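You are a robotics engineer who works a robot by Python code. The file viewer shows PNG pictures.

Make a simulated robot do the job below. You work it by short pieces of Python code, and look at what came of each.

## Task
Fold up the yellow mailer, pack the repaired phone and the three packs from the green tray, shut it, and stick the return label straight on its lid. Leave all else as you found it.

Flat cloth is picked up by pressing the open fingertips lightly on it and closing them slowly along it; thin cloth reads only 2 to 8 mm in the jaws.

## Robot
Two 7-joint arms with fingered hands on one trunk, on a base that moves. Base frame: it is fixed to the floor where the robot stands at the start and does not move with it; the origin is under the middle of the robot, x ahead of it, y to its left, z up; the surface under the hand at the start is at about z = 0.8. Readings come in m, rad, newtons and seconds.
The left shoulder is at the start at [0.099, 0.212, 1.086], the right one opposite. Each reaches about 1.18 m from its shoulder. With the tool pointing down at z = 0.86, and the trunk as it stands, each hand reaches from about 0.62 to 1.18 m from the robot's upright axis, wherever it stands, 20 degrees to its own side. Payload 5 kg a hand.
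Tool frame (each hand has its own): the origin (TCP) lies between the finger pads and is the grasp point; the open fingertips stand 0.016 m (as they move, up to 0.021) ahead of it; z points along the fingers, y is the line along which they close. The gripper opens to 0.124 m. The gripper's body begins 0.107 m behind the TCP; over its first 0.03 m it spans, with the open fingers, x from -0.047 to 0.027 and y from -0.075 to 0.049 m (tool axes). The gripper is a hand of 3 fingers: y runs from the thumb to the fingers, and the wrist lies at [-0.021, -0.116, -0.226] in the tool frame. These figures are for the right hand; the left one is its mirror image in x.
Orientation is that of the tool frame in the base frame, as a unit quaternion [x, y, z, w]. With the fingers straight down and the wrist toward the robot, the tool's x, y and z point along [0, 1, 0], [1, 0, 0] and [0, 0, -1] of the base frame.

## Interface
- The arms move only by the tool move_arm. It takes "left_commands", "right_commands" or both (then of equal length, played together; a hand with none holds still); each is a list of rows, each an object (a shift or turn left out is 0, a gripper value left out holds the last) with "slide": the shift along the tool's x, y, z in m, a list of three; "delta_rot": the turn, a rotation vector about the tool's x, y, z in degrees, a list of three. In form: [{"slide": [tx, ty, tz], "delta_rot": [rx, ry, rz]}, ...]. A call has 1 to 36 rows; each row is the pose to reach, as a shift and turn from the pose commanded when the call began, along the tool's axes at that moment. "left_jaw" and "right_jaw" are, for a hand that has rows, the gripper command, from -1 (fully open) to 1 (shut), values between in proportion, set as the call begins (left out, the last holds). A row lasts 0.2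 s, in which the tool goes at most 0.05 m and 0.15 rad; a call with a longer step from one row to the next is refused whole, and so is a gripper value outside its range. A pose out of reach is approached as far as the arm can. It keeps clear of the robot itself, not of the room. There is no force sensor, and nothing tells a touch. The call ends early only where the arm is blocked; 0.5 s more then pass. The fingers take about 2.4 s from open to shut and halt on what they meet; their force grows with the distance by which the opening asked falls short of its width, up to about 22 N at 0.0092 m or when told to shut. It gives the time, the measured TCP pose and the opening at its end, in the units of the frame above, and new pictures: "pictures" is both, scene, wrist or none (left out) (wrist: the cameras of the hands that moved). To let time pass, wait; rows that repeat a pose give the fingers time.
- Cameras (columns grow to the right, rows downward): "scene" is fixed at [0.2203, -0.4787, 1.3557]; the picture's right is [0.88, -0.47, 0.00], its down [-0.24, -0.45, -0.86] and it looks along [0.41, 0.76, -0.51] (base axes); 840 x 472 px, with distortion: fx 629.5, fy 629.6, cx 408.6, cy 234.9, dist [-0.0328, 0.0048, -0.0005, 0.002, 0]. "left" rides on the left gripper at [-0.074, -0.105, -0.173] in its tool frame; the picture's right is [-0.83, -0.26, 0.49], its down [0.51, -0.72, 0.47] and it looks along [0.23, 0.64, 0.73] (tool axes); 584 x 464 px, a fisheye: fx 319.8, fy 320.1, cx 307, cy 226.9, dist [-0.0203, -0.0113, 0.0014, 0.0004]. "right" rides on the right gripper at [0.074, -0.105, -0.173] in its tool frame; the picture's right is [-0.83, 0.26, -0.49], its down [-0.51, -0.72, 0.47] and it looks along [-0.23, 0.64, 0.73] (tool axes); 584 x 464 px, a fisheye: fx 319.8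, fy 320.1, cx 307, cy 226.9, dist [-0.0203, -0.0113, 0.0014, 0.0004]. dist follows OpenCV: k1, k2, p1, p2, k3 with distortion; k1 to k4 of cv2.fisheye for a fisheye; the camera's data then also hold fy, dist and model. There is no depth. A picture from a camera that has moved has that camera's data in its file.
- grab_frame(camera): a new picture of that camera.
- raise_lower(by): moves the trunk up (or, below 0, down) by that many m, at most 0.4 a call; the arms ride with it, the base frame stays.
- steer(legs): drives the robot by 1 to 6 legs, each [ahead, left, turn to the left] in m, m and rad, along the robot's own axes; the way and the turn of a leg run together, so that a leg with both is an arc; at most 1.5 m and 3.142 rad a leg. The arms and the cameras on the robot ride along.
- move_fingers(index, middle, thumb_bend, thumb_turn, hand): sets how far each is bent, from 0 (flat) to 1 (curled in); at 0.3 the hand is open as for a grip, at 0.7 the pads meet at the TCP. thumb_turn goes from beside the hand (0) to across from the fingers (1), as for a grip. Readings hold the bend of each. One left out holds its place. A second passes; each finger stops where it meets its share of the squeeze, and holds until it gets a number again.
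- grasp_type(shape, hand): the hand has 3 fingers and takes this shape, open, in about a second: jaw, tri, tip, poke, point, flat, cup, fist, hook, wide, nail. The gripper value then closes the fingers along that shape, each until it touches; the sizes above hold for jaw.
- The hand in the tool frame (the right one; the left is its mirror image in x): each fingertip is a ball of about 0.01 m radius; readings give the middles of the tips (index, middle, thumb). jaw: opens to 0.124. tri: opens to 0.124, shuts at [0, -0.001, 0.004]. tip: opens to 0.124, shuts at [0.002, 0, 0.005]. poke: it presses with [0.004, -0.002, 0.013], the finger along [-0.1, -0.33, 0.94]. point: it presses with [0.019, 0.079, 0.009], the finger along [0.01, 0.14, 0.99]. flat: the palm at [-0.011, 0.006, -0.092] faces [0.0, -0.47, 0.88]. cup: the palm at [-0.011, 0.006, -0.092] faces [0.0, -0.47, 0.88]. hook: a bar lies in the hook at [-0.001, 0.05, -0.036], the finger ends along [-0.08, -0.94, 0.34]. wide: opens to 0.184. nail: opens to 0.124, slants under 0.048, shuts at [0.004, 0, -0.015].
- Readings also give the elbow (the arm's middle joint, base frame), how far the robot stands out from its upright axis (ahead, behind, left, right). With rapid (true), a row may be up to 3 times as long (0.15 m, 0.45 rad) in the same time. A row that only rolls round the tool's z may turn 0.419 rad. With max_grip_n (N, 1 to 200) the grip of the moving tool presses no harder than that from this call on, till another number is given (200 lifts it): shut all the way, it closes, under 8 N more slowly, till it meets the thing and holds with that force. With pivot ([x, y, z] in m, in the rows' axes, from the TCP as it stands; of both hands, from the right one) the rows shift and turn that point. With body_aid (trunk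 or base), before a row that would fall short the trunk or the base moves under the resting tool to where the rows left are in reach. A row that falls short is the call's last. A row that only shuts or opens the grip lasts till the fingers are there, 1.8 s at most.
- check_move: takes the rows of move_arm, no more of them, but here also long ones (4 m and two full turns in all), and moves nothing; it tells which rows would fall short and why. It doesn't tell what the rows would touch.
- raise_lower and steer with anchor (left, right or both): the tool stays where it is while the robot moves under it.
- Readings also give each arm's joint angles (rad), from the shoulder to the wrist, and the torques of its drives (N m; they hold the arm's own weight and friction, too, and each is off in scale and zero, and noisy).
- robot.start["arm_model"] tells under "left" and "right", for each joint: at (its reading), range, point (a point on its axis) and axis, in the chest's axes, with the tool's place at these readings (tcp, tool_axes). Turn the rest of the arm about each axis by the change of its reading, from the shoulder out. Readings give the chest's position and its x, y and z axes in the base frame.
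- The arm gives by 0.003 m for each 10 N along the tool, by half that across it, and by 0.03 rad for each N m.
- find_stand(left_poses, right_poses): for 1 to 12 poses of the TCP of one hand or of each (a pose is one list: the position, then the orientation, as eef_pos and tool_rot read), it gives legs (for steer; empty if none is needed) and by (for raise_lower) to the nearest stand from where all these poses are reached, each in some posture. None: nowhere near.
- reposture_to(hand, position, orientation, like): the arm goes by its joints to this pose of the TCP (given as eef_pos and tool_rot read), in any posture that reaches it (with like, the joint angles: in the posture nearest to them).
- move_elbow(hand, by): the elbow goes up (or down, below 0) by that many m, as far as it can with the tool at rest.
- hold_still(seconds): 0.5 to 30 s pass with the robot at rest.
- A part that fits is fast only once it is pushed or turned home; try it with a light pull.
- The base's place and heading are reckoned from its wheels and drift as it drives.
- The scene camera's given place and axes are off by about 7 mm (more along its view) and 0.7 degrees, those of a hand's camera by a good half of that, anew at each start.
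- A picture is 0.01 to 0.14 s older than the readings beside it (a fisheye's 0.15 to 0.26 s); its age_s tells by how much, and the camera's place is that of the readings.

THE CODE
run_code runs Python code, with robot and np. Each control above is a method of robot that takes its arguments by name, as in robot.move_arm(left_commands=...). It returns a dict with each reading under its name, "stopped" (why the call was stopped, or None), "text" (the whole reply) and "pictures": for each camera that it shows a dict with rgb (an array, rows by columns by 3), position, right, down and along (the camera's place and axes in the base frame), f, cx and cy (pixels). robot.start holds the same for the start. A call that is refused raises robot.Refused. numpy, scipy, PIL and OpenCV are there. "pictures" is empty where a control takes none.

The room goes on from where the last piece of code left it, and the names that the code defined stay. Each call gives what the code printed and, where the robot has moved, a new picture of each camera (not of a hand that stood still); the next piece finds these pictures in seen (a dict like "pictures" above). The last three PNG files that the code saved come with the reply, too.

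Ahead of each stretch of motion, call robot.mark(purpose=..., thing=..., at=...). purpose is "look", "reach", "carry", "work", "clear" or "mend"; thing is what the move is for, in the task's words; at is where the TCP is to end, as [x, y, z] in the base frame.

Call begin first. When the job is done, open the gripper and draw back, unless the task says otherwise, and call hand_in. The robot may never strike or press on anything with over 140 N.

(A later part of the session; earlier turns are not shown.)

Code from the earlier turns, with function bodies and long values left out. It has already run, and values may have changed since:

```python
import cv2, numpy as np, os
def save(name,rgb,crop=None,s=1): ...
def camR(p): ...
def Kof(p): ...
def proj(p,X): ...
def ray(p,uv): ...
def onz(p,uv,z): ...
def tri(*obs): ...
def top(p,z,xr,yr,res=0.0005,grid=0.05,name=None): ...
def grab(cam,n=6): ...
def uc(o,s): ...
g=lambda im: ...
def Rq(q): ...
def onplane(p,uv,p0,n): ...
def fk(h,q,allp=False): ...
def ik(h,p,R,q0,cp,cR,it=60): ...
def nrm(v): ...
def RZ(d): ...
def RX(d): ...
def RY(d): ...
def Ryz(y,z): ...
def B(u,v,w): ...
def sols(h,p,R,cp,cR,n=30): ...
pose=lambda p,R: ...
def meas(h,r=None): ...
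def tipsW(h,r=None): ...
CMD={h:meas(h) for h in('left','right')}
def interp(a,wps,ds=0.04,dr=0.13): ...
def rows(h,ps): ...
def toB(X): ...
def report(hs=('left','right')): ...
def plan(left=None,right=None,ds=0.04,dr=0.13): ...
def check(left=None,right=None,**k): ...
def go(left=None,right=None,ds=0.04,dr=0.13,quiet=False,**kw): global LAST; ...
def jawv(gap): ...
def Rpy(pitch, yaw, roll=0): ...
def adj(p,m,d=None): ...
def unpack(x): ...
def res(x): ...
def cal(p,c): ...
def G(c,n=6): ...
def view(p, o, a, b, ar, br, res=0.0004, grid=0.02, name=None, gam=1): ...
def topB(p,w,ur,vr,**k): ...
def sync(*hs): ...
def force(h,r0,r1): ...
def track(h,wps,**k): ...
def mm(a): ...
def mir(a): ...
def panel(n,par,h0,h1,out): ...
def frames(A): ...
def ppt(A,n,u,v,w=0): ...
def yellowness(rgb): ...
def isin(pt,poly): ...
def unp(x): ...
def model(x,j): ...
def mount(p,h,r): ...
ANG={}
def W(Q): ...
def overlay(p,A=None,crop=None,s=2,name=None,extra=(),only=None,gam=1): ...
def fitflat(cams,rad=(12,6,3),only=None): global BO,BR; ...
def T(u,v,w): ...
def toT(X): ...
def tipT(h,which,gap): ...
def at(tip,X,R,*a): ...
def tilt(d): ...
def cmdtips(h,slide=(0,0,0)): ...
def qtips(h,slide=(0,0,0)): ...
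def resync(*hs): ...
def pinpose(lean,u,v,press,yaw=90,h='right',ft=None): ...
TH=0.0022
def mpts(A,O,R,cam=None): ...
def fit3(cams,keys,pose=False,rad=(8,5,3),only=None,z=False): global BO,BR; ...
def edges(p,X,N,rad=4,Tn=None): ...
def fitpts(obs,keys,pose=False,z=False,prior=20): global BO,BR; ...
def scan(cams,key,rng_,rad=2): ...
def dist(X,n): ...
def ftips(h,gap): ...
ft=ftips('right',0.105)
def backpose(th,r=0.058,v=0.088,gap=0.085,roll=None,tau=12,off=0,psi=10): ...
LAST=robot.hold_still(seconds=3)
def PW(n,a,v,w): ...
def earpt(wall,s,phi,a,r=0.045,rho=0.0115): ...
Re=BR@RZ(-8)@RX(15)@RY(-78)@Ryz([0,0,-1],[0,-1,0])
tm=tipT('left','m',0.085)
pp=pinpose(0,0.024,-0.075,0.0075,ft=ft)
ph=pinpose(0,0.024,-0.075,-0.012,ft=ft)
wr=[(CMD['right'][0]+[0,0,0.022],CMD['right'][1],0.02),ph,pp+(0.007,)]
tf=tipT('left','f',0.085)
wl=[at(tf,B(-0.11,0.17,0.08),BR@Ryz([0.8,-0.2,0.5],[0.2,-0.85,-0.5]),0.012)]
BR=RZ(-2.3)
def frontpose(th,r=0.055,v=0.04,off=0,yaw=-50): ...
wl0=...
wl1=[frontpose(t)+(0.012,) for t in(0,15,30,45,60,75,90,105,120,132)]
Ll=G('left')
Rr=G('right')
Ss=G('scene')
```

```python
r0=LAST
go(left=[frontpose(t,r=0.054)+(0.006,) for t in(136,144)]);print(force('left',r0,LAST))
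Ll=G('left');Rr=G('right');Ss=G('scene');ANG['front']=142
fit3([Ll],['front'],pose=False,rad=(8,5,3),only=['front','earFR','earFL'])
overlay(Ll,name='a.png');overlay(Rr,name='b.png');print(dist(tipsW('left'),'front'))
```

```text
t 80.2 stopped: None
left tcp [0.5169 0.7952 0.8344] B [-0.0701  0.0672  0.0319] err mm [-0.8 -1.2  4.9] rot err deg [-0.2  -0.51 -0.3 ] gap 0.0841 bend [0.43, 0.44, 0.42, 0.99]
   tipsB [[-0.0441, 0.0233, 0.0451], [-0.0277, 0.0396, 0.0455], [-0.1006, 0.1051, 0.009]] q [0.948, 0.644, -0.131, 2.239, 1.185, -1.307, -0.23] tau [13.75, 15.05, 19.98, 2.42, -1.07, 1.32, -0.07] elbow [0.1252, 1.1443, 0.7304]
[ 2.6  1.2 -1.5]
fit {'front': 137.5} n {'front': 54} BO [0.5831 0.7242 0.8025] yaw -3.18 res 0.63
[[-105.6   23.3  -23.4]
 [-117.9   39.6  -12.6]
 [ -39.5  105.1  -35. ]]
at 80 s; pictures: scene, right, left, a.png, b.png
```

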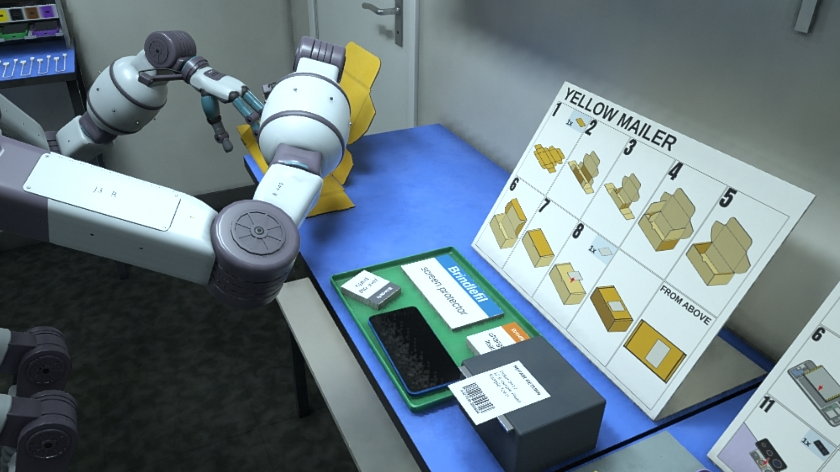

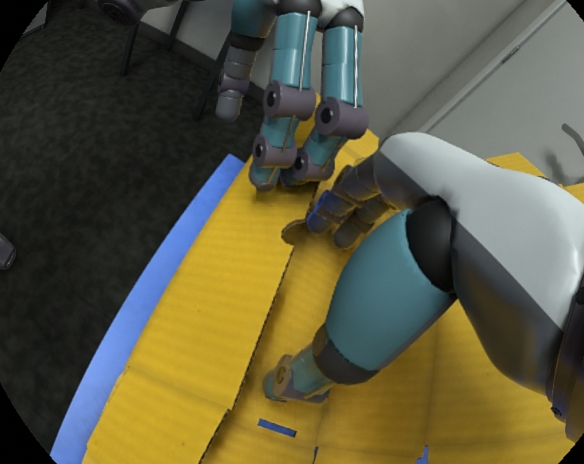

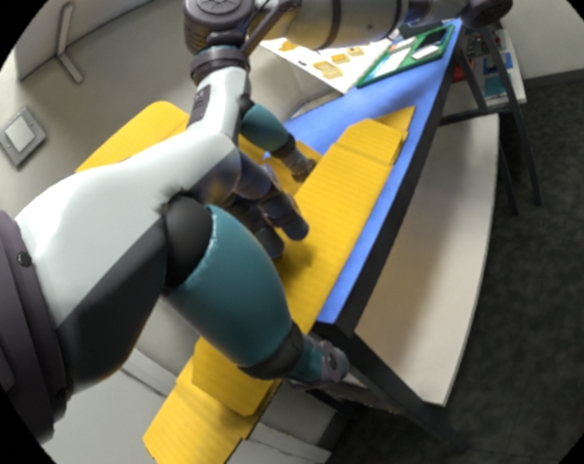

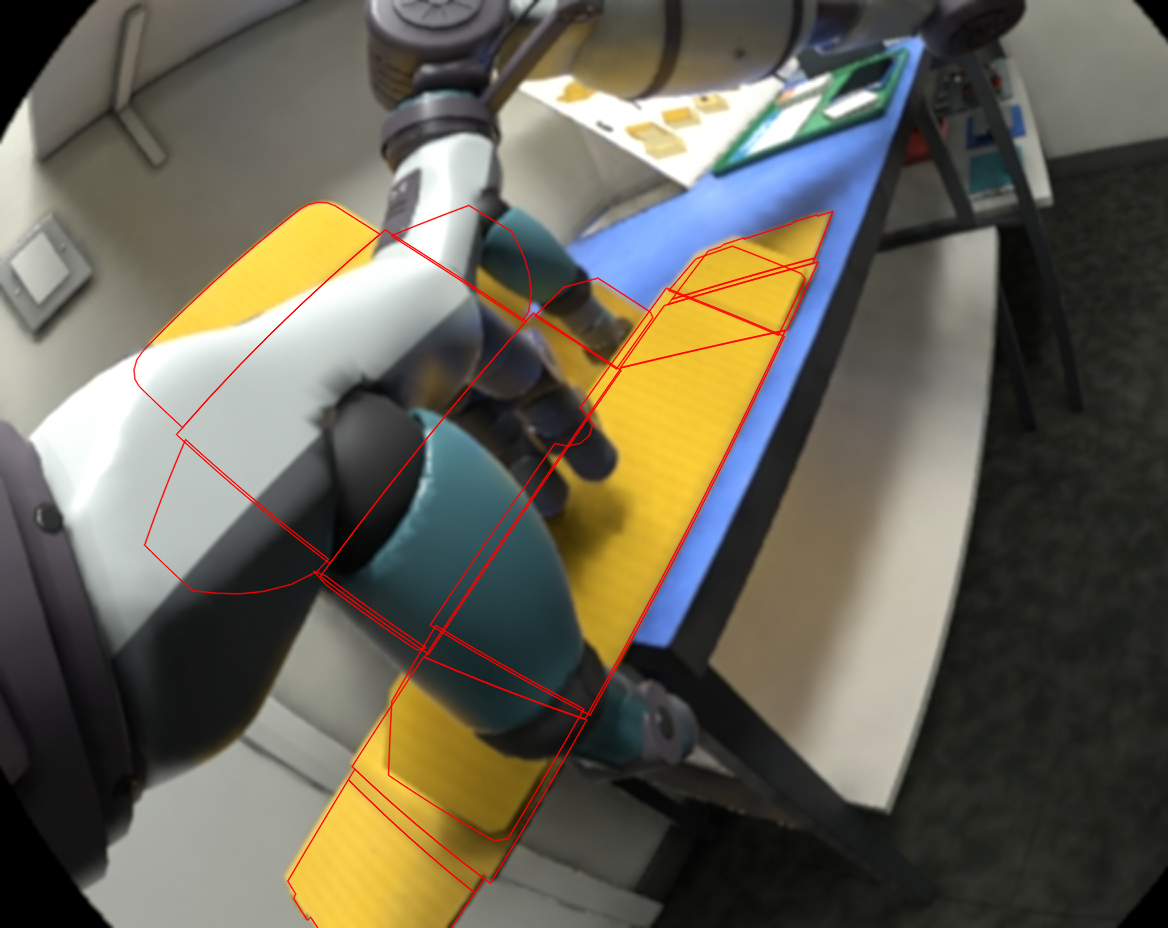

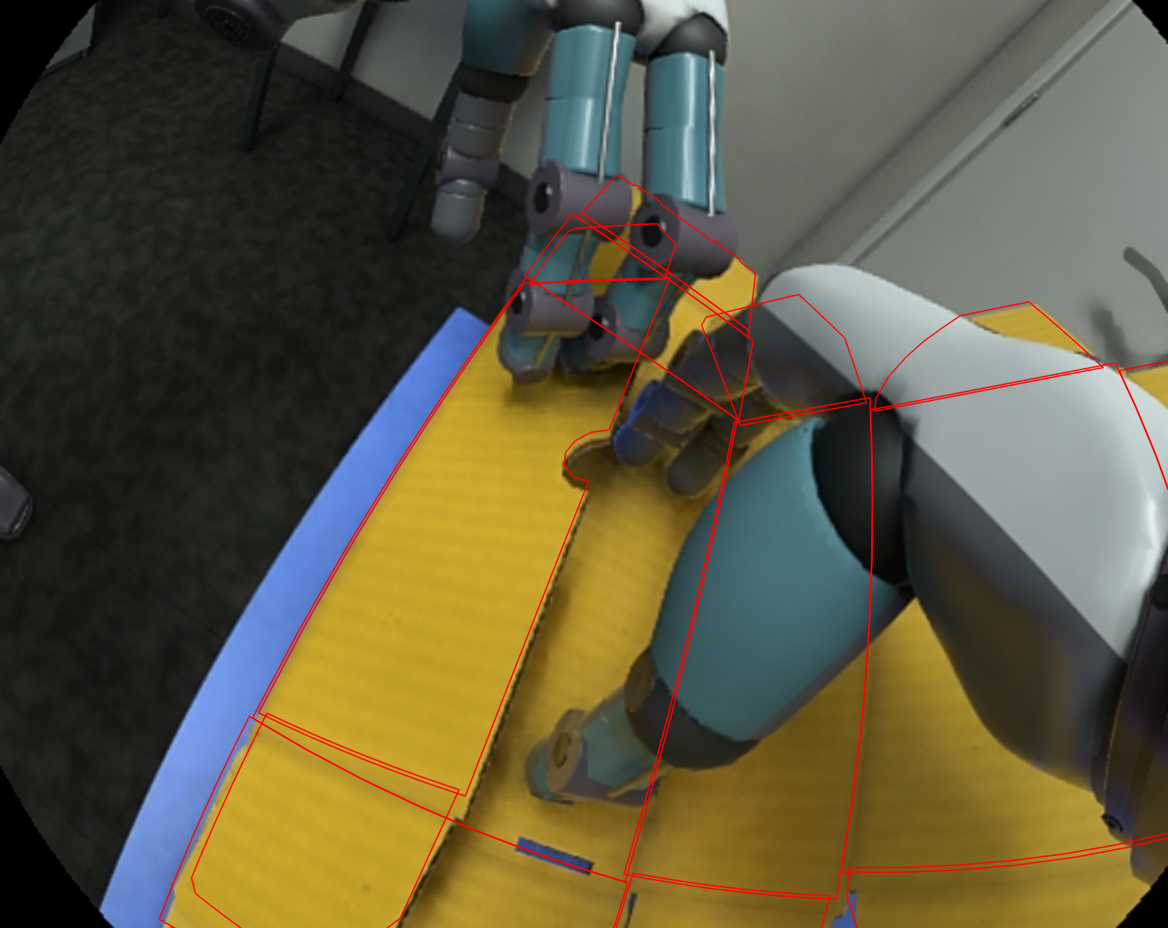

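```python
ANG['front']=73
Rf0=Rpy(55,-50)
wl=[frontpose(t,r=0.056,v=v)+(0.016,) for t,v in((130,0.04),(110,0.042),(90,0.05),(72,0.065))]+[at(tm,PW('front',-0.105,0.10,-0.030),Rf0,0.025),at(tm,PW('front',-0.098,0.149,-0.028),Rf0,0.025)]
for w in wl: print(toB(w[0]+ftips('left',0.085)@w[1].T).round(3).tolist())
robot.mark(purpose='reach',thing='yellow mailer, front left ear',at=wl[-1][0].tolist())
go(left=wl)
Ll=G('left');Rr=G('right');Ss=G('scene')
scan([Ss,Ll,Rr],'front',range(62,90,2));fit3([Ss,Ll,Rr],['front','back'],pose=True,rad=(5,3))
overlay(Ss,crop=(180,0,480,240),s=4,name='c.png');overlay(Ll,name='a.png');overlay(Rr,name='b.png');print(dist(tipsW('left'),'front'))
```

```text
[[-0.053, 0.024, 0.049], [-0.034, 0.04, 0.049], [-0.108, 0.103, 0.008]]
[[-0.072, 0.026, 0.056], [-0.053, 0.042, 0.056], [-0.123, 0.1, 0.001]]
[[-0.092, 0.034, 0.055], [-0.073, 0.05, 0.055], [-0.137, 0.102, -0.011]]
[[-0.109, 0.049, 0.049], [-0.09, 0.065, 0.049], [-0.149, 0.111, -0.025]]
[[-0.121, 0.084, 0.032], [-0.102, 0.1, 0.032], [-0.17, 0.156, -0.027]]
[[-0.117, 0.133, 0.026], [-0.098, 0.149, 0.026], [-0.166, 0.205, -0.033]]
t 83.0 stopped: None
left tcp [0.4539 0.9043 0.8013] B [-0.139   0.1727 -0.0012] err mm [ 0.3 -0.9 -1.4] rot err deg [-0.04 -0.22  0.18] gap 0.0856 bend [0.43, 0.42, 0.42, 0.99]
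   tipsB [[-0.1159, 0.1328, 0.0244], [-0.097, 0.1479, 0.0253], [-0.1651, 0.2046, -0.0357]] q [0.476, 0.654, 0.304, 2.246, 1.573, -1.084, -0.672] tau [7.55, 19.6, 18.49, 5.54, 0.81, 1.55, 0.1] elbow [-0.0465, 1.162, 0.7128]
front 70.0 [521, 542, 584, 589, 628, 576, 565, 557, 558, 574, 579, 578, 561, 554]
fit {'front': 70.2, 'back': 59.6} n {'front': 124, 'back': 3} BO [0.5835 0.7227 0.8025] yaw -3.00 res 0.71
[[-103.9  134.6  -43.7]
 [ -98.3  149.6  -25.5]
 [ -64.   206.6 -110.1]]
at 83 s; pictures: scene, left, c.png, a.png, b.png
```

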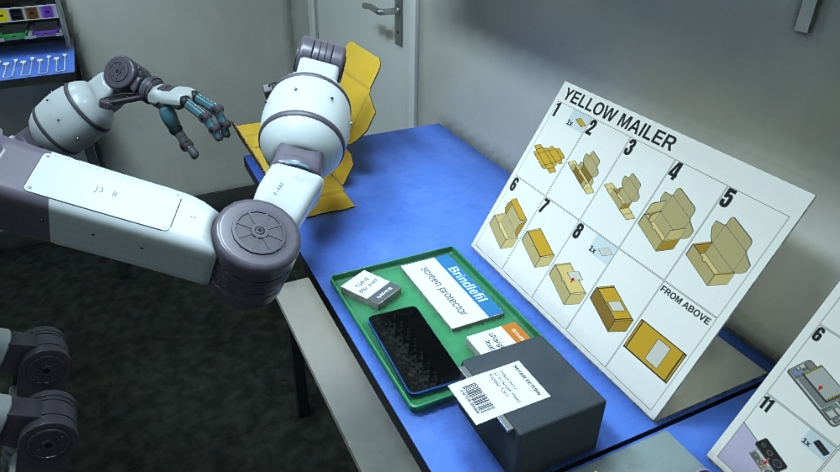

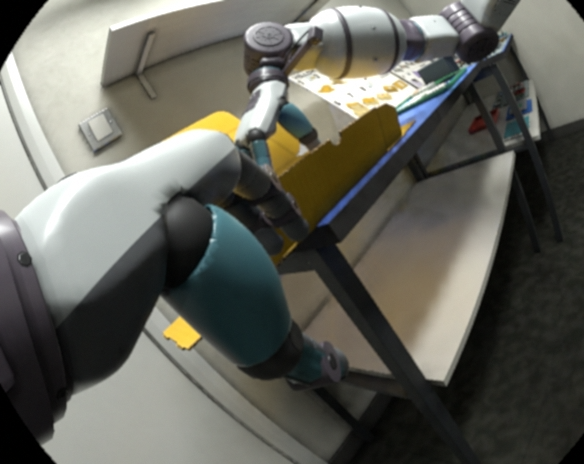

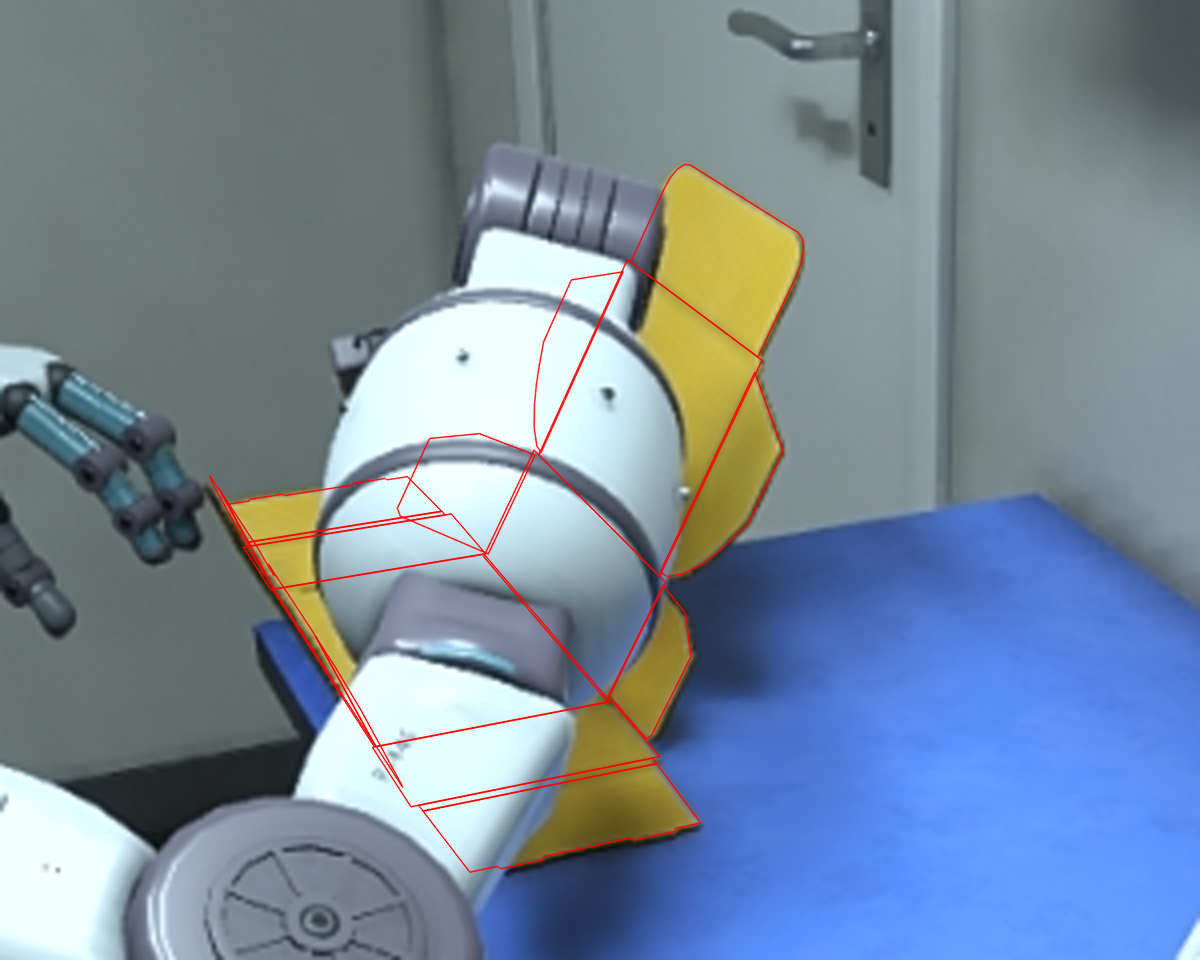

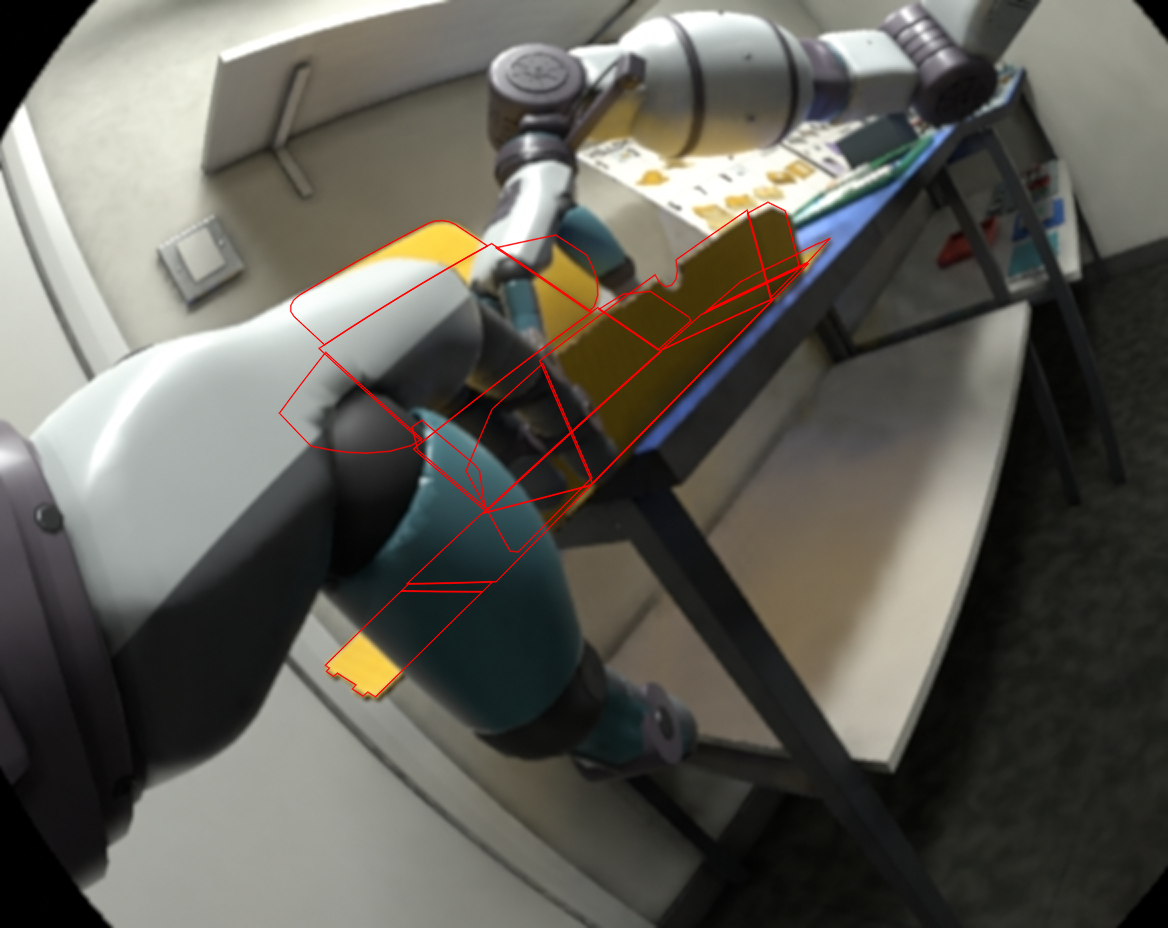

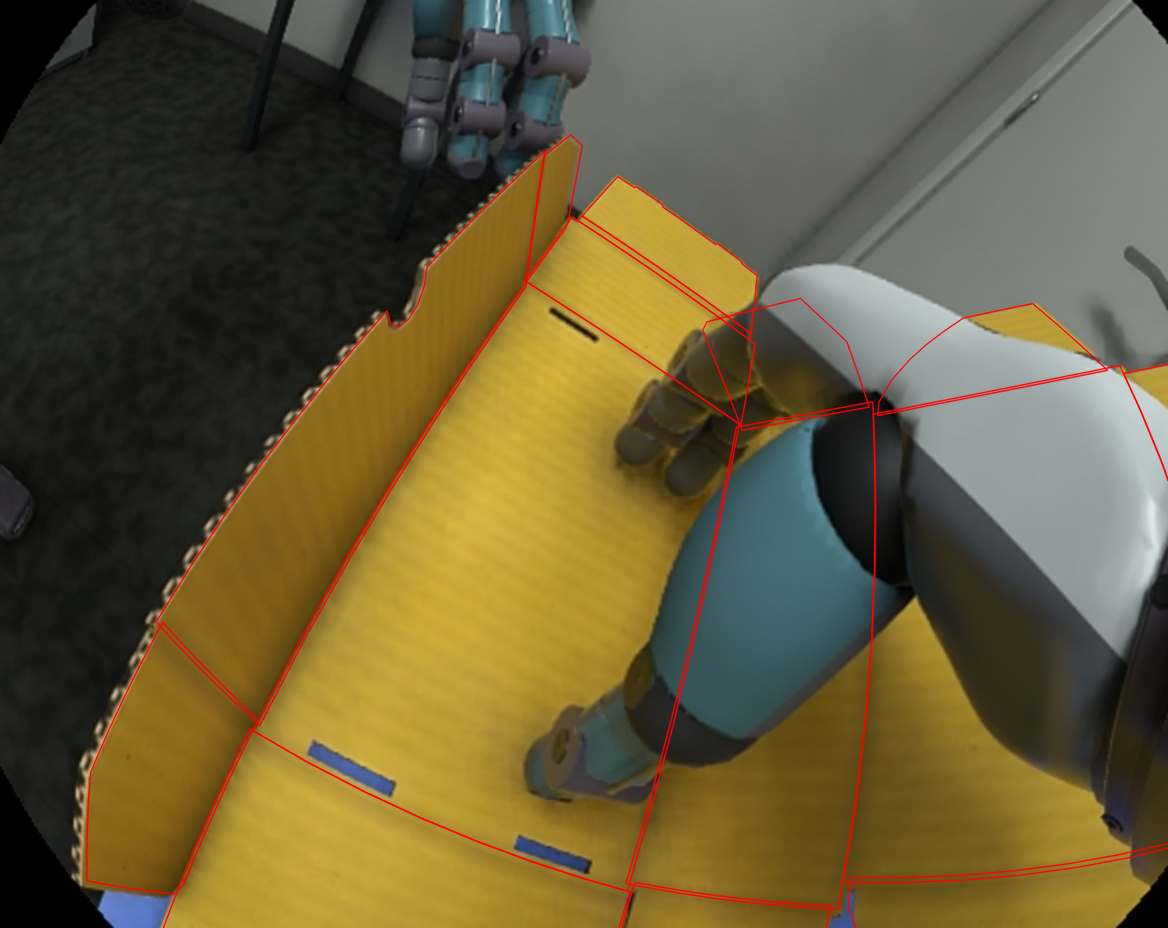

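```python
def touch(h,gap,c,nout,R,*a):
    # place the fingertip nearest to the face at ball centre c
    ts=[tipT(h,k,gap) for k in 'im'];d=np.array([(R@t)@nout for t in ts])
    w=np.exp(-(d-d.min())/0.004);w/=w.sum();t=w@np.array(ts)
    p=c-R@t;p=p+nout*((R@t)@nout-d.min());return (p,R)+a
def earn(wall,s,phi): return nrm(earpt(wall,s,phi,0,rho=1)-earpt(wall,s,phi,0,rho=0))
wl=[touch('left',0.085,earpt('front',1,f,-0.092),earn('front',1,f),Rpy(np.interp(f,[0,60,120,160],[55,70,78,80]),np.interp(f,[0,100],[-50,-72])),0.012) for f in(0,20,40,60,80,100,120,140,158)]
for w in wl: print(toB(w[0]+ftips('left',0.085)@w[1].T).round(3).tolist())
robot.mark(purpose='work',thing='yellow mailer, front left ear',at=wl[-1][0].tolist())
go(left=wl)
Ll=G('left');Rr=G('right');Ss=G('scene');ANG['earFL']=150
scan([Ss,Ll,Rr],'front',range(50,76,2));fit3([Ss,Ll,Rr],['front'],pose=False,rad=(5,3),only=['front','earFR'])
overlay(Ll,name='a.png');overlay(Rr,name='b.png');print(dist(tipsW('left'),'earFL'))
```

```text
[[-0.101, 0.134, 0.024], [-0.083, 0.15, 0.024], [-0.15, 0.206, -0.035]]
[[-0.087, 0.138, 0.029], [-0.067, 0.152, 0.029], [-0.133, 0.217, -0.022]]
[[-0.071, 0.137, 0.034], [-0.05, 0.149, 0.034], [-0.113, 0.223, -0.009]]
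[[-0.053, 0.132, 0.039], [-0.031, 0.143, 0.039], [-0.089, 0.224, 0.004]]
[[-0.037, 0.123, 0.042], [-0.014, 0.133, 0.042], [-0.067, 0.219, 0.012]]
[[-0.029, 0.109, 0.043], [-0.006, 0.116, 0.043], [-0.053, 0.208, 0.018]]
[[-0.03, 0.093, 0.043], [-0.007, 0.1, 0.043], [-0.053, 0.193, 0.022]]
[[-0.036, 0.078, 0.04], [-0.013, 0.086, 0.04], [-0.06, 0.178, 0.021]]
[[-0.046, 0.068, 0.037], [-0.023, 0.075, 0.037], [-0.07, 0.168, 0.02]]
t 87.0 stopped: None
left tcp [0.5361 0.8465 0.8359] B [-0.0538  0.1211  0.0334] err mm [0.1 1.4 0.6] rot err deg [ 0.06 -0.17  0.01] gap 0.0876 bend [0.41, 0.42, 0.42, 0.99]
   tipsB [[-0.0459, 0.0677, 0.0387], [-0.0231, 0.0754, 0.0376], [-0.0693, 0.1708, 0.0197]] q [1.189, 0.773, -0.29, 1.99, 1.539, -1.482, -0.576] tau [18.7, 14.09, 24.02, 4.1, 0.88, 0.95, 0.05] elbow [0.1862, 1.1863, 0.8073]
front 66.0 [452, 455, 463, 474, 487, 561, 584, 580, 604, 573, 555, 544, 536]
fit {'front': 66.4} n {'front': 126} BO [0.5835 0.7227 0.8025] yaw -3.00 res 1.20
[[-91.7 152.4  -8.6]
 [-81.6 156.  -30.2]
 [-83.7  48.6 -35. ]]
at 87 s; pictures: scene, left, a.png, b.png
```

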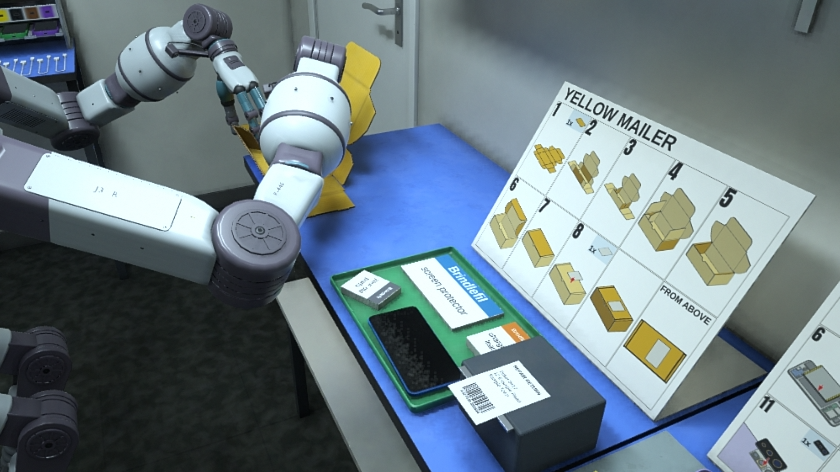

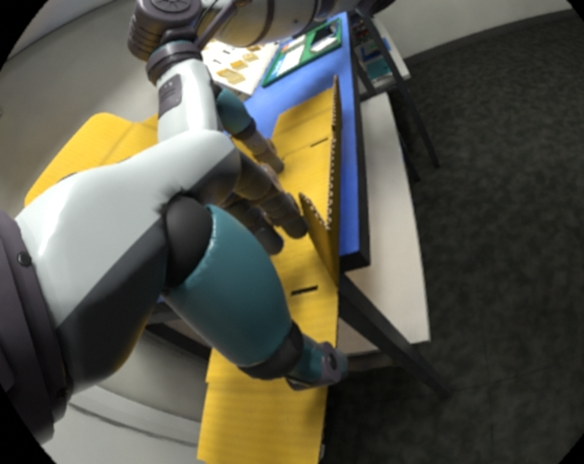

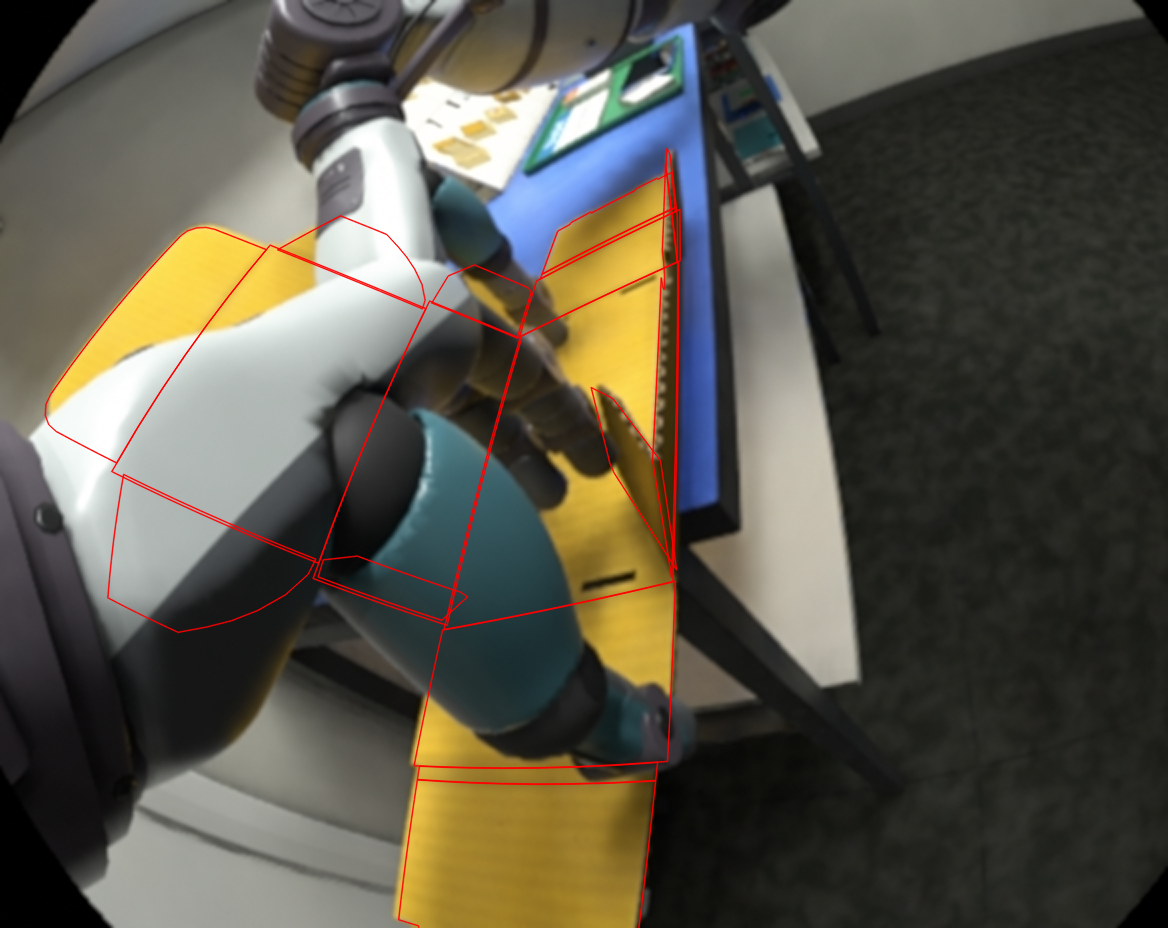

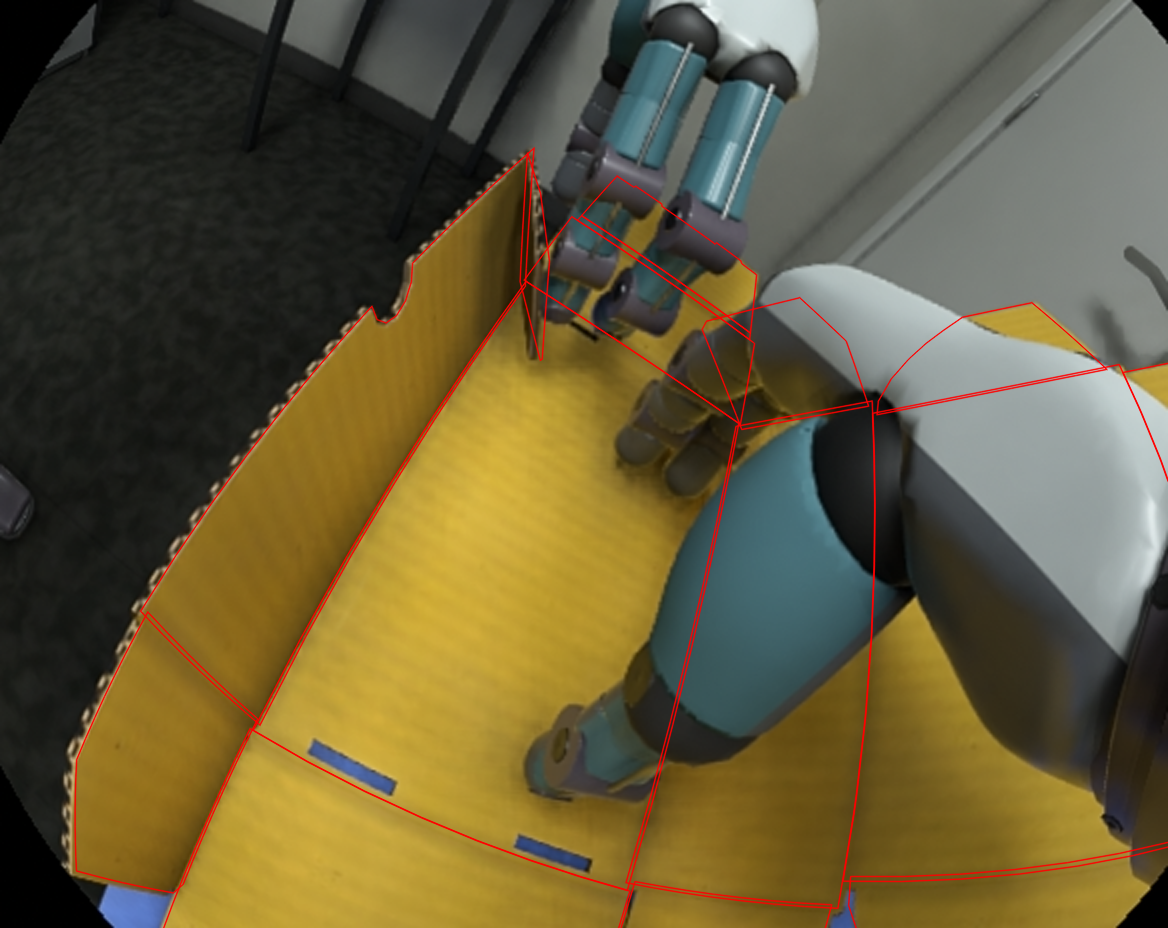

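```python
tf=tipT('left','f',0.085)
robot.mark(purpose='clear',thing='yellow mailer, front left ear',at=B(-0.01,0.25,0.05).tolist())
go(left=[at(tf,B(-0.012,0.095,0.05),Rpy(78,-74),0.016),at(tf,B(-0.008,0.14,0.058),Rpy(76,-76),0.025),at(tf,B(-0.005,0.19,0.06),Rpy(72,-78),0.03)],quiet=True)
ft=ftips('right',0.045)
pp=pinpose(0,0.0,-0.0875,0.0065,ft=ft);ph=pinpose(0,0.0,-0.0875,-0.010,ft=ft)
wr=[(CMD['right'][0]+[0,0,0.02],CMD['right'][1],0.02),ph+(0.012,),pp+(0.006,)]
wl=[at(tf,B(0,0.29,0.035),Rpy(48,-80),0.03),at(tf,B(0,0.275,-0.03),Rpy(30,-80),0.03),at(tf,B(0,0.228,-0.04),Rpy(28,-80),0.025)]
track('left',wl)
robot.mark(purpose='reach',thing='yellow mailer, left side wall',at=wl[-1][0].tolist())
go(left=wl,right=wr,right_jaw=jawv(0.045))
Ll=G('left');Rr=G('right');Ss=G('scene');ANG['earFL']=78;ANG['earBL']=75
scan([Ss,Ll,Rr],'front',range(58,76,2));fit3([Ss,Rr],['front','back'],pose=True,rad=(5,3))
overlay(Ll,name='a.png');overlay(Rr,name='b.png')
```

```text
left q [ 1.11  0.75  0.02  1.32  2.08 -1.7  -1.28] err 0.0000 margin 0.31 elbow [0.165 1.185 0.791] wrist [0.582 1.291 0.897]
left q [ 1.05  0.59  0.08  1.13  2.21 -1.75 -1.47] err 0.0000 margin 0.26 elbow [0.164 1.129 0.739] wrist [0.581 1.281 0.742]
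left q [ 1.    0.54  0.08  1.2   2.2  -1.69 -1.47] err 0.0000 margin 0.32 elbow [0.154 1.106 0.717] wrist [0.578 1.233 0.723]
t 91.4 stopped: None
left tcp [0.5894 0.9796 0.7181] B [-0.0076  0.2568 -0.0844] err mm [ 1.4  1.1 -0.8] rot err deg [ 0.04 -0.03 -0.16] gap 0.0865 bend [0.42, 0.42, 0.42, 0.99]
   tipsB [[-0.0105, 0.2262, -0.0416], [0.0123, 0.2304, -0.0401], [-0.0106, 0.2779, -0.1338]] q [1.005, 0.518, 0.103, 1.201, 2.178, -1.703, -1.456] tau [19.4, 19.41, 15.76, 8.56, 1.47, -0.21, 0.11] elbow [0.1583, 1.0998, 0.7136]
right tcp [0.5793 0.6688 0.8195] B [-0.0014 -0.0541  0.017 ] err mm [-1.3  1.1  8.2] rot err deg [-0.78  0.16  0.02] gap 0.0455 bend [0.56, 0.56, 0.55, 1.0]
   tipsB [[-0.0108, -0.0216, 0.0121], [0.0144, -0.0218, 0.0123], [-0.0011, -0.0859, 0.0139]] q [1.696, 0.56, -0.984, 1.787, 1.492, -1.349, -0.463] tau [32.64, 8.15, 8.66, 1.63, -0.06, -0.49, -0.31] elbow [0.3574, 0.2109, 0.8991]
front 62.0 [335, 341, 383, 345, 303, 301, 288, 285, 288]
fit {'front': 64.3, 'back': 59.5} n {'front': 60, 'back': 1} BO [0.5822 0.7228 0.8025] yaw -2.90 res 0.53
at 91 s; pictures: scene, right, left, a.png, b.png
```

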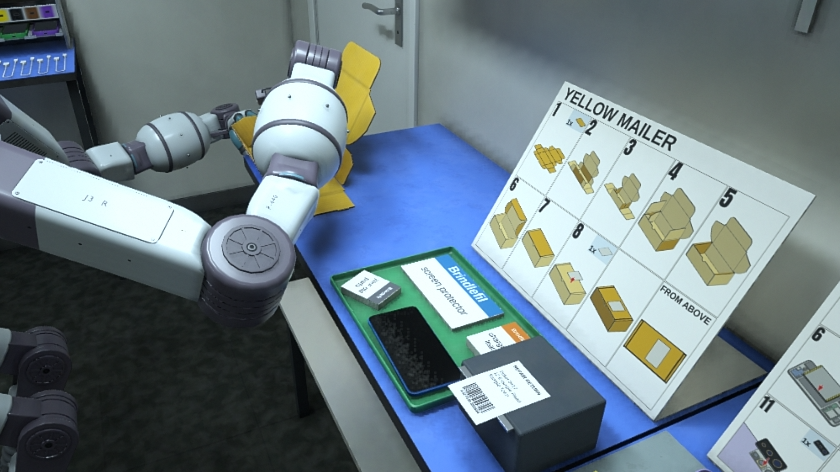

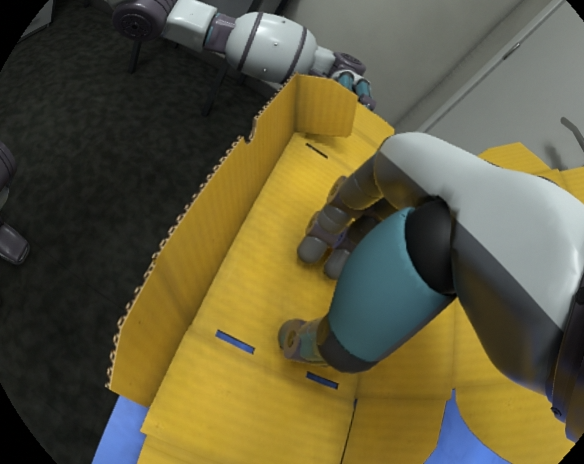

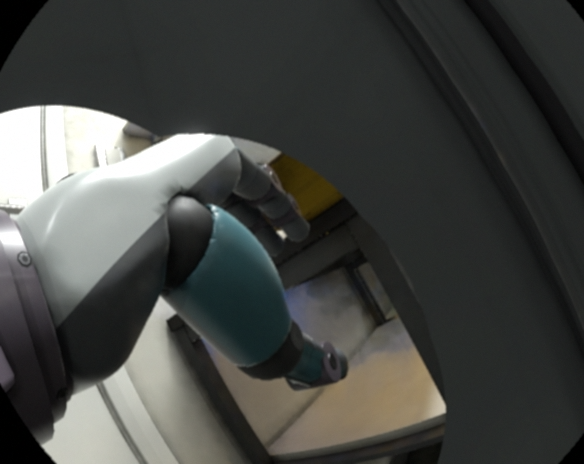

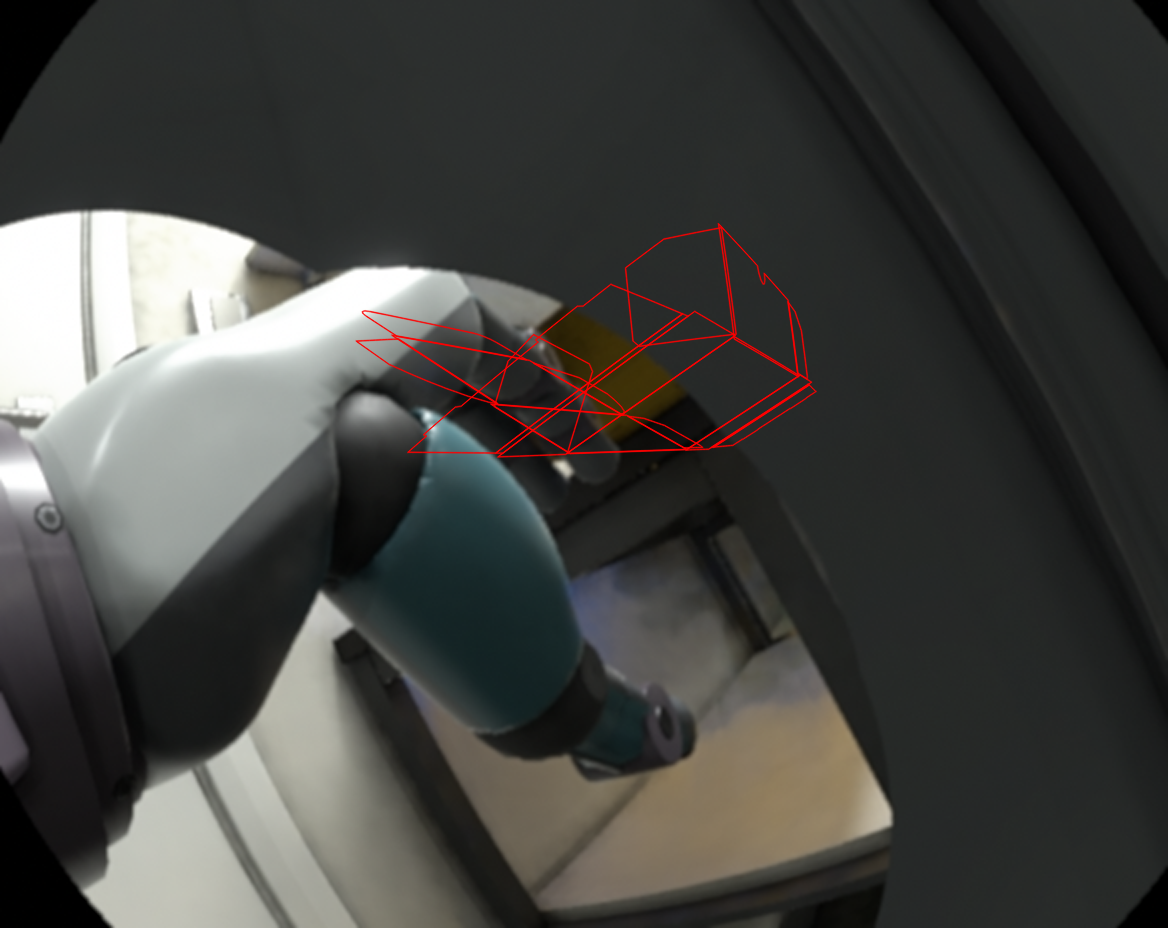

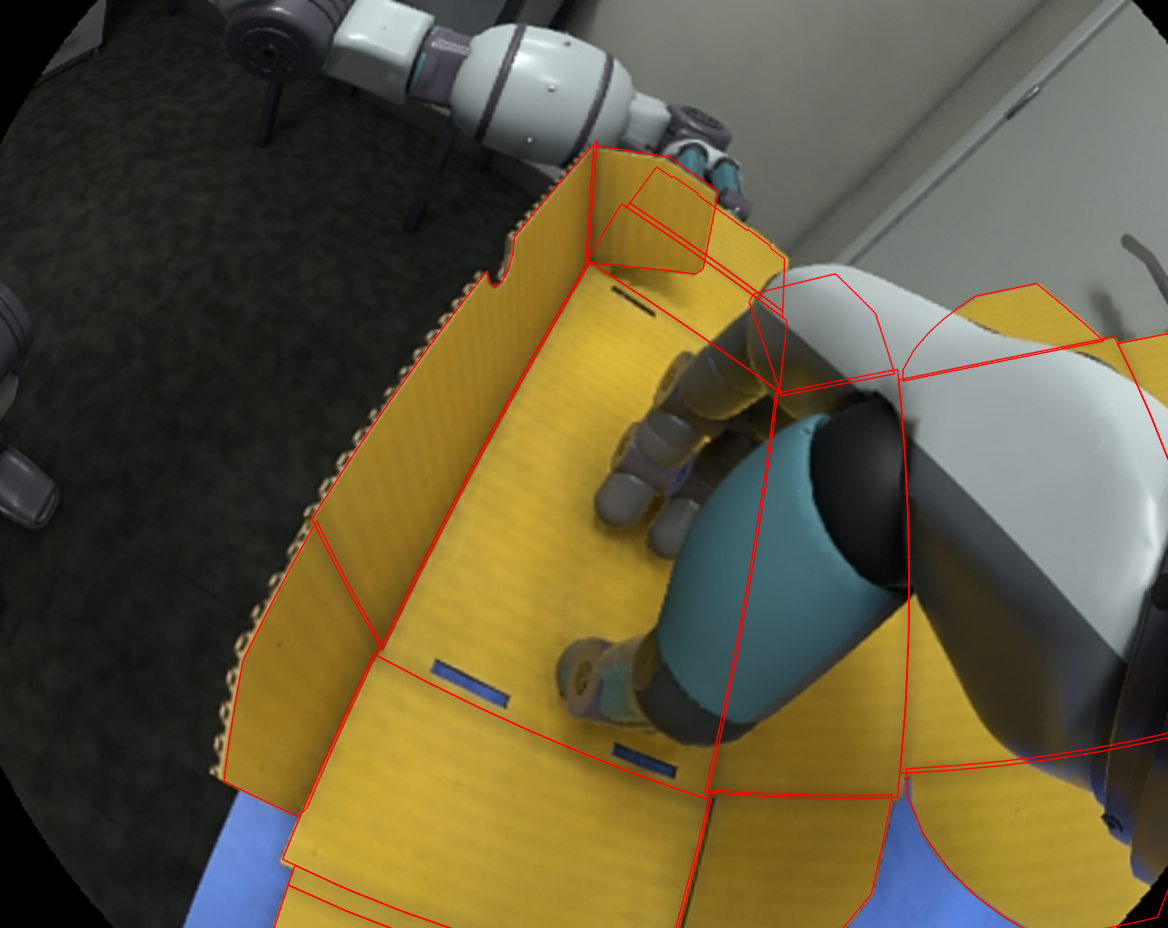

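```python
def sidept(s,al,be,r,u=0,off=0):
    n='L' if s>0 else 'R';A={'out'+n:al,'strip'+n:be/2,'in'+n:be/2}
    return W(ppt(A,'in'+n,u,s*(0.184+r),-TH-0.0105-off))
seq=[(0,0,0.043,30),(15,5,0.043,34),(30,12,0.043,40),(45,20,0.043,46),(60,30,0.044,52),(75,42,0.044,58),(88,55,0.044,64)]
wl=[at(tf,sidept(1,a,b,r),Rpy(p,-80),0.016) for a,b,r,p in seq]
for w in wl: print(toB(w[0]+ftips('left',0.085)@w[1].T).round(3).tolist())
robot.mark(purpose='work',thing='yellow mailer, left side wall',at=wl[-1][0].tolist())
go(left=wl)
Ll=G('left');Rr=G('right');Ss=G('scene');ANG.update(outL=88,stripL=27,inL=27,earFL=88,earBL=88)
overlay(Ll,name='a.png');overlay(Rr,name='b.png')
```

```text
[[-0.012, 0.225, -0.013], [0.012, 0.229, -0.013], [-0.013, 0.279, -0.103]]
[[-0.012, 0.224, 0.023], [0.012, 0.228, 0.023], [-0.014, 0.283, -0.064]]
[[-0.012, 0.211, 0.057], [0.012, 0.215, 0.057], [-0.016, 0.279, -0.022]]
[[-0.012, 0.188, 0.087], [0.012, 0.192, 0.087], [-0.017, 0.264, 0.015]]
[[-0.012, 0.154, 0.109], [0.012, 0.158, 0.109], [-0.018, 0.237, 0.045]]
[[-0.012, 0.114, 0.116], [0.012, 0.118, 0.116], [-0.019, 0.203, 0.062]]
[[-0.012, 0.078, 0.109], [0.012, 0.082, 0.109], [-0.02, 0.172, 0.065]]
t 96.0 stopped: None
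left tcp [0.5761 0.8525 0.8941] B [-0.0127  0.1293  0.0916] err mm [-0.1  1.8  0.4] rot err deg [-0.06 -0.13 -0.01] gap 0.0845 bend [0.43, 0.43, 0.42, 0.99]
   tipsB [[-0.0123, 0.0804, 0.1097], [0.0126, 0.0835, 0.1109], [-0.02, 0.1749, 0.0641]] q [1.253, 0.7, -0.208, 1.789, 1.805, -1.496, -0.803] tau [20.8, 12.75, 20.45, 6.29, 1.14, 1.63, 0.05] elbow [0.2181, 1.1604, 0.8032]
at 96 s; pictures: scene, left, a.png, b.png
```

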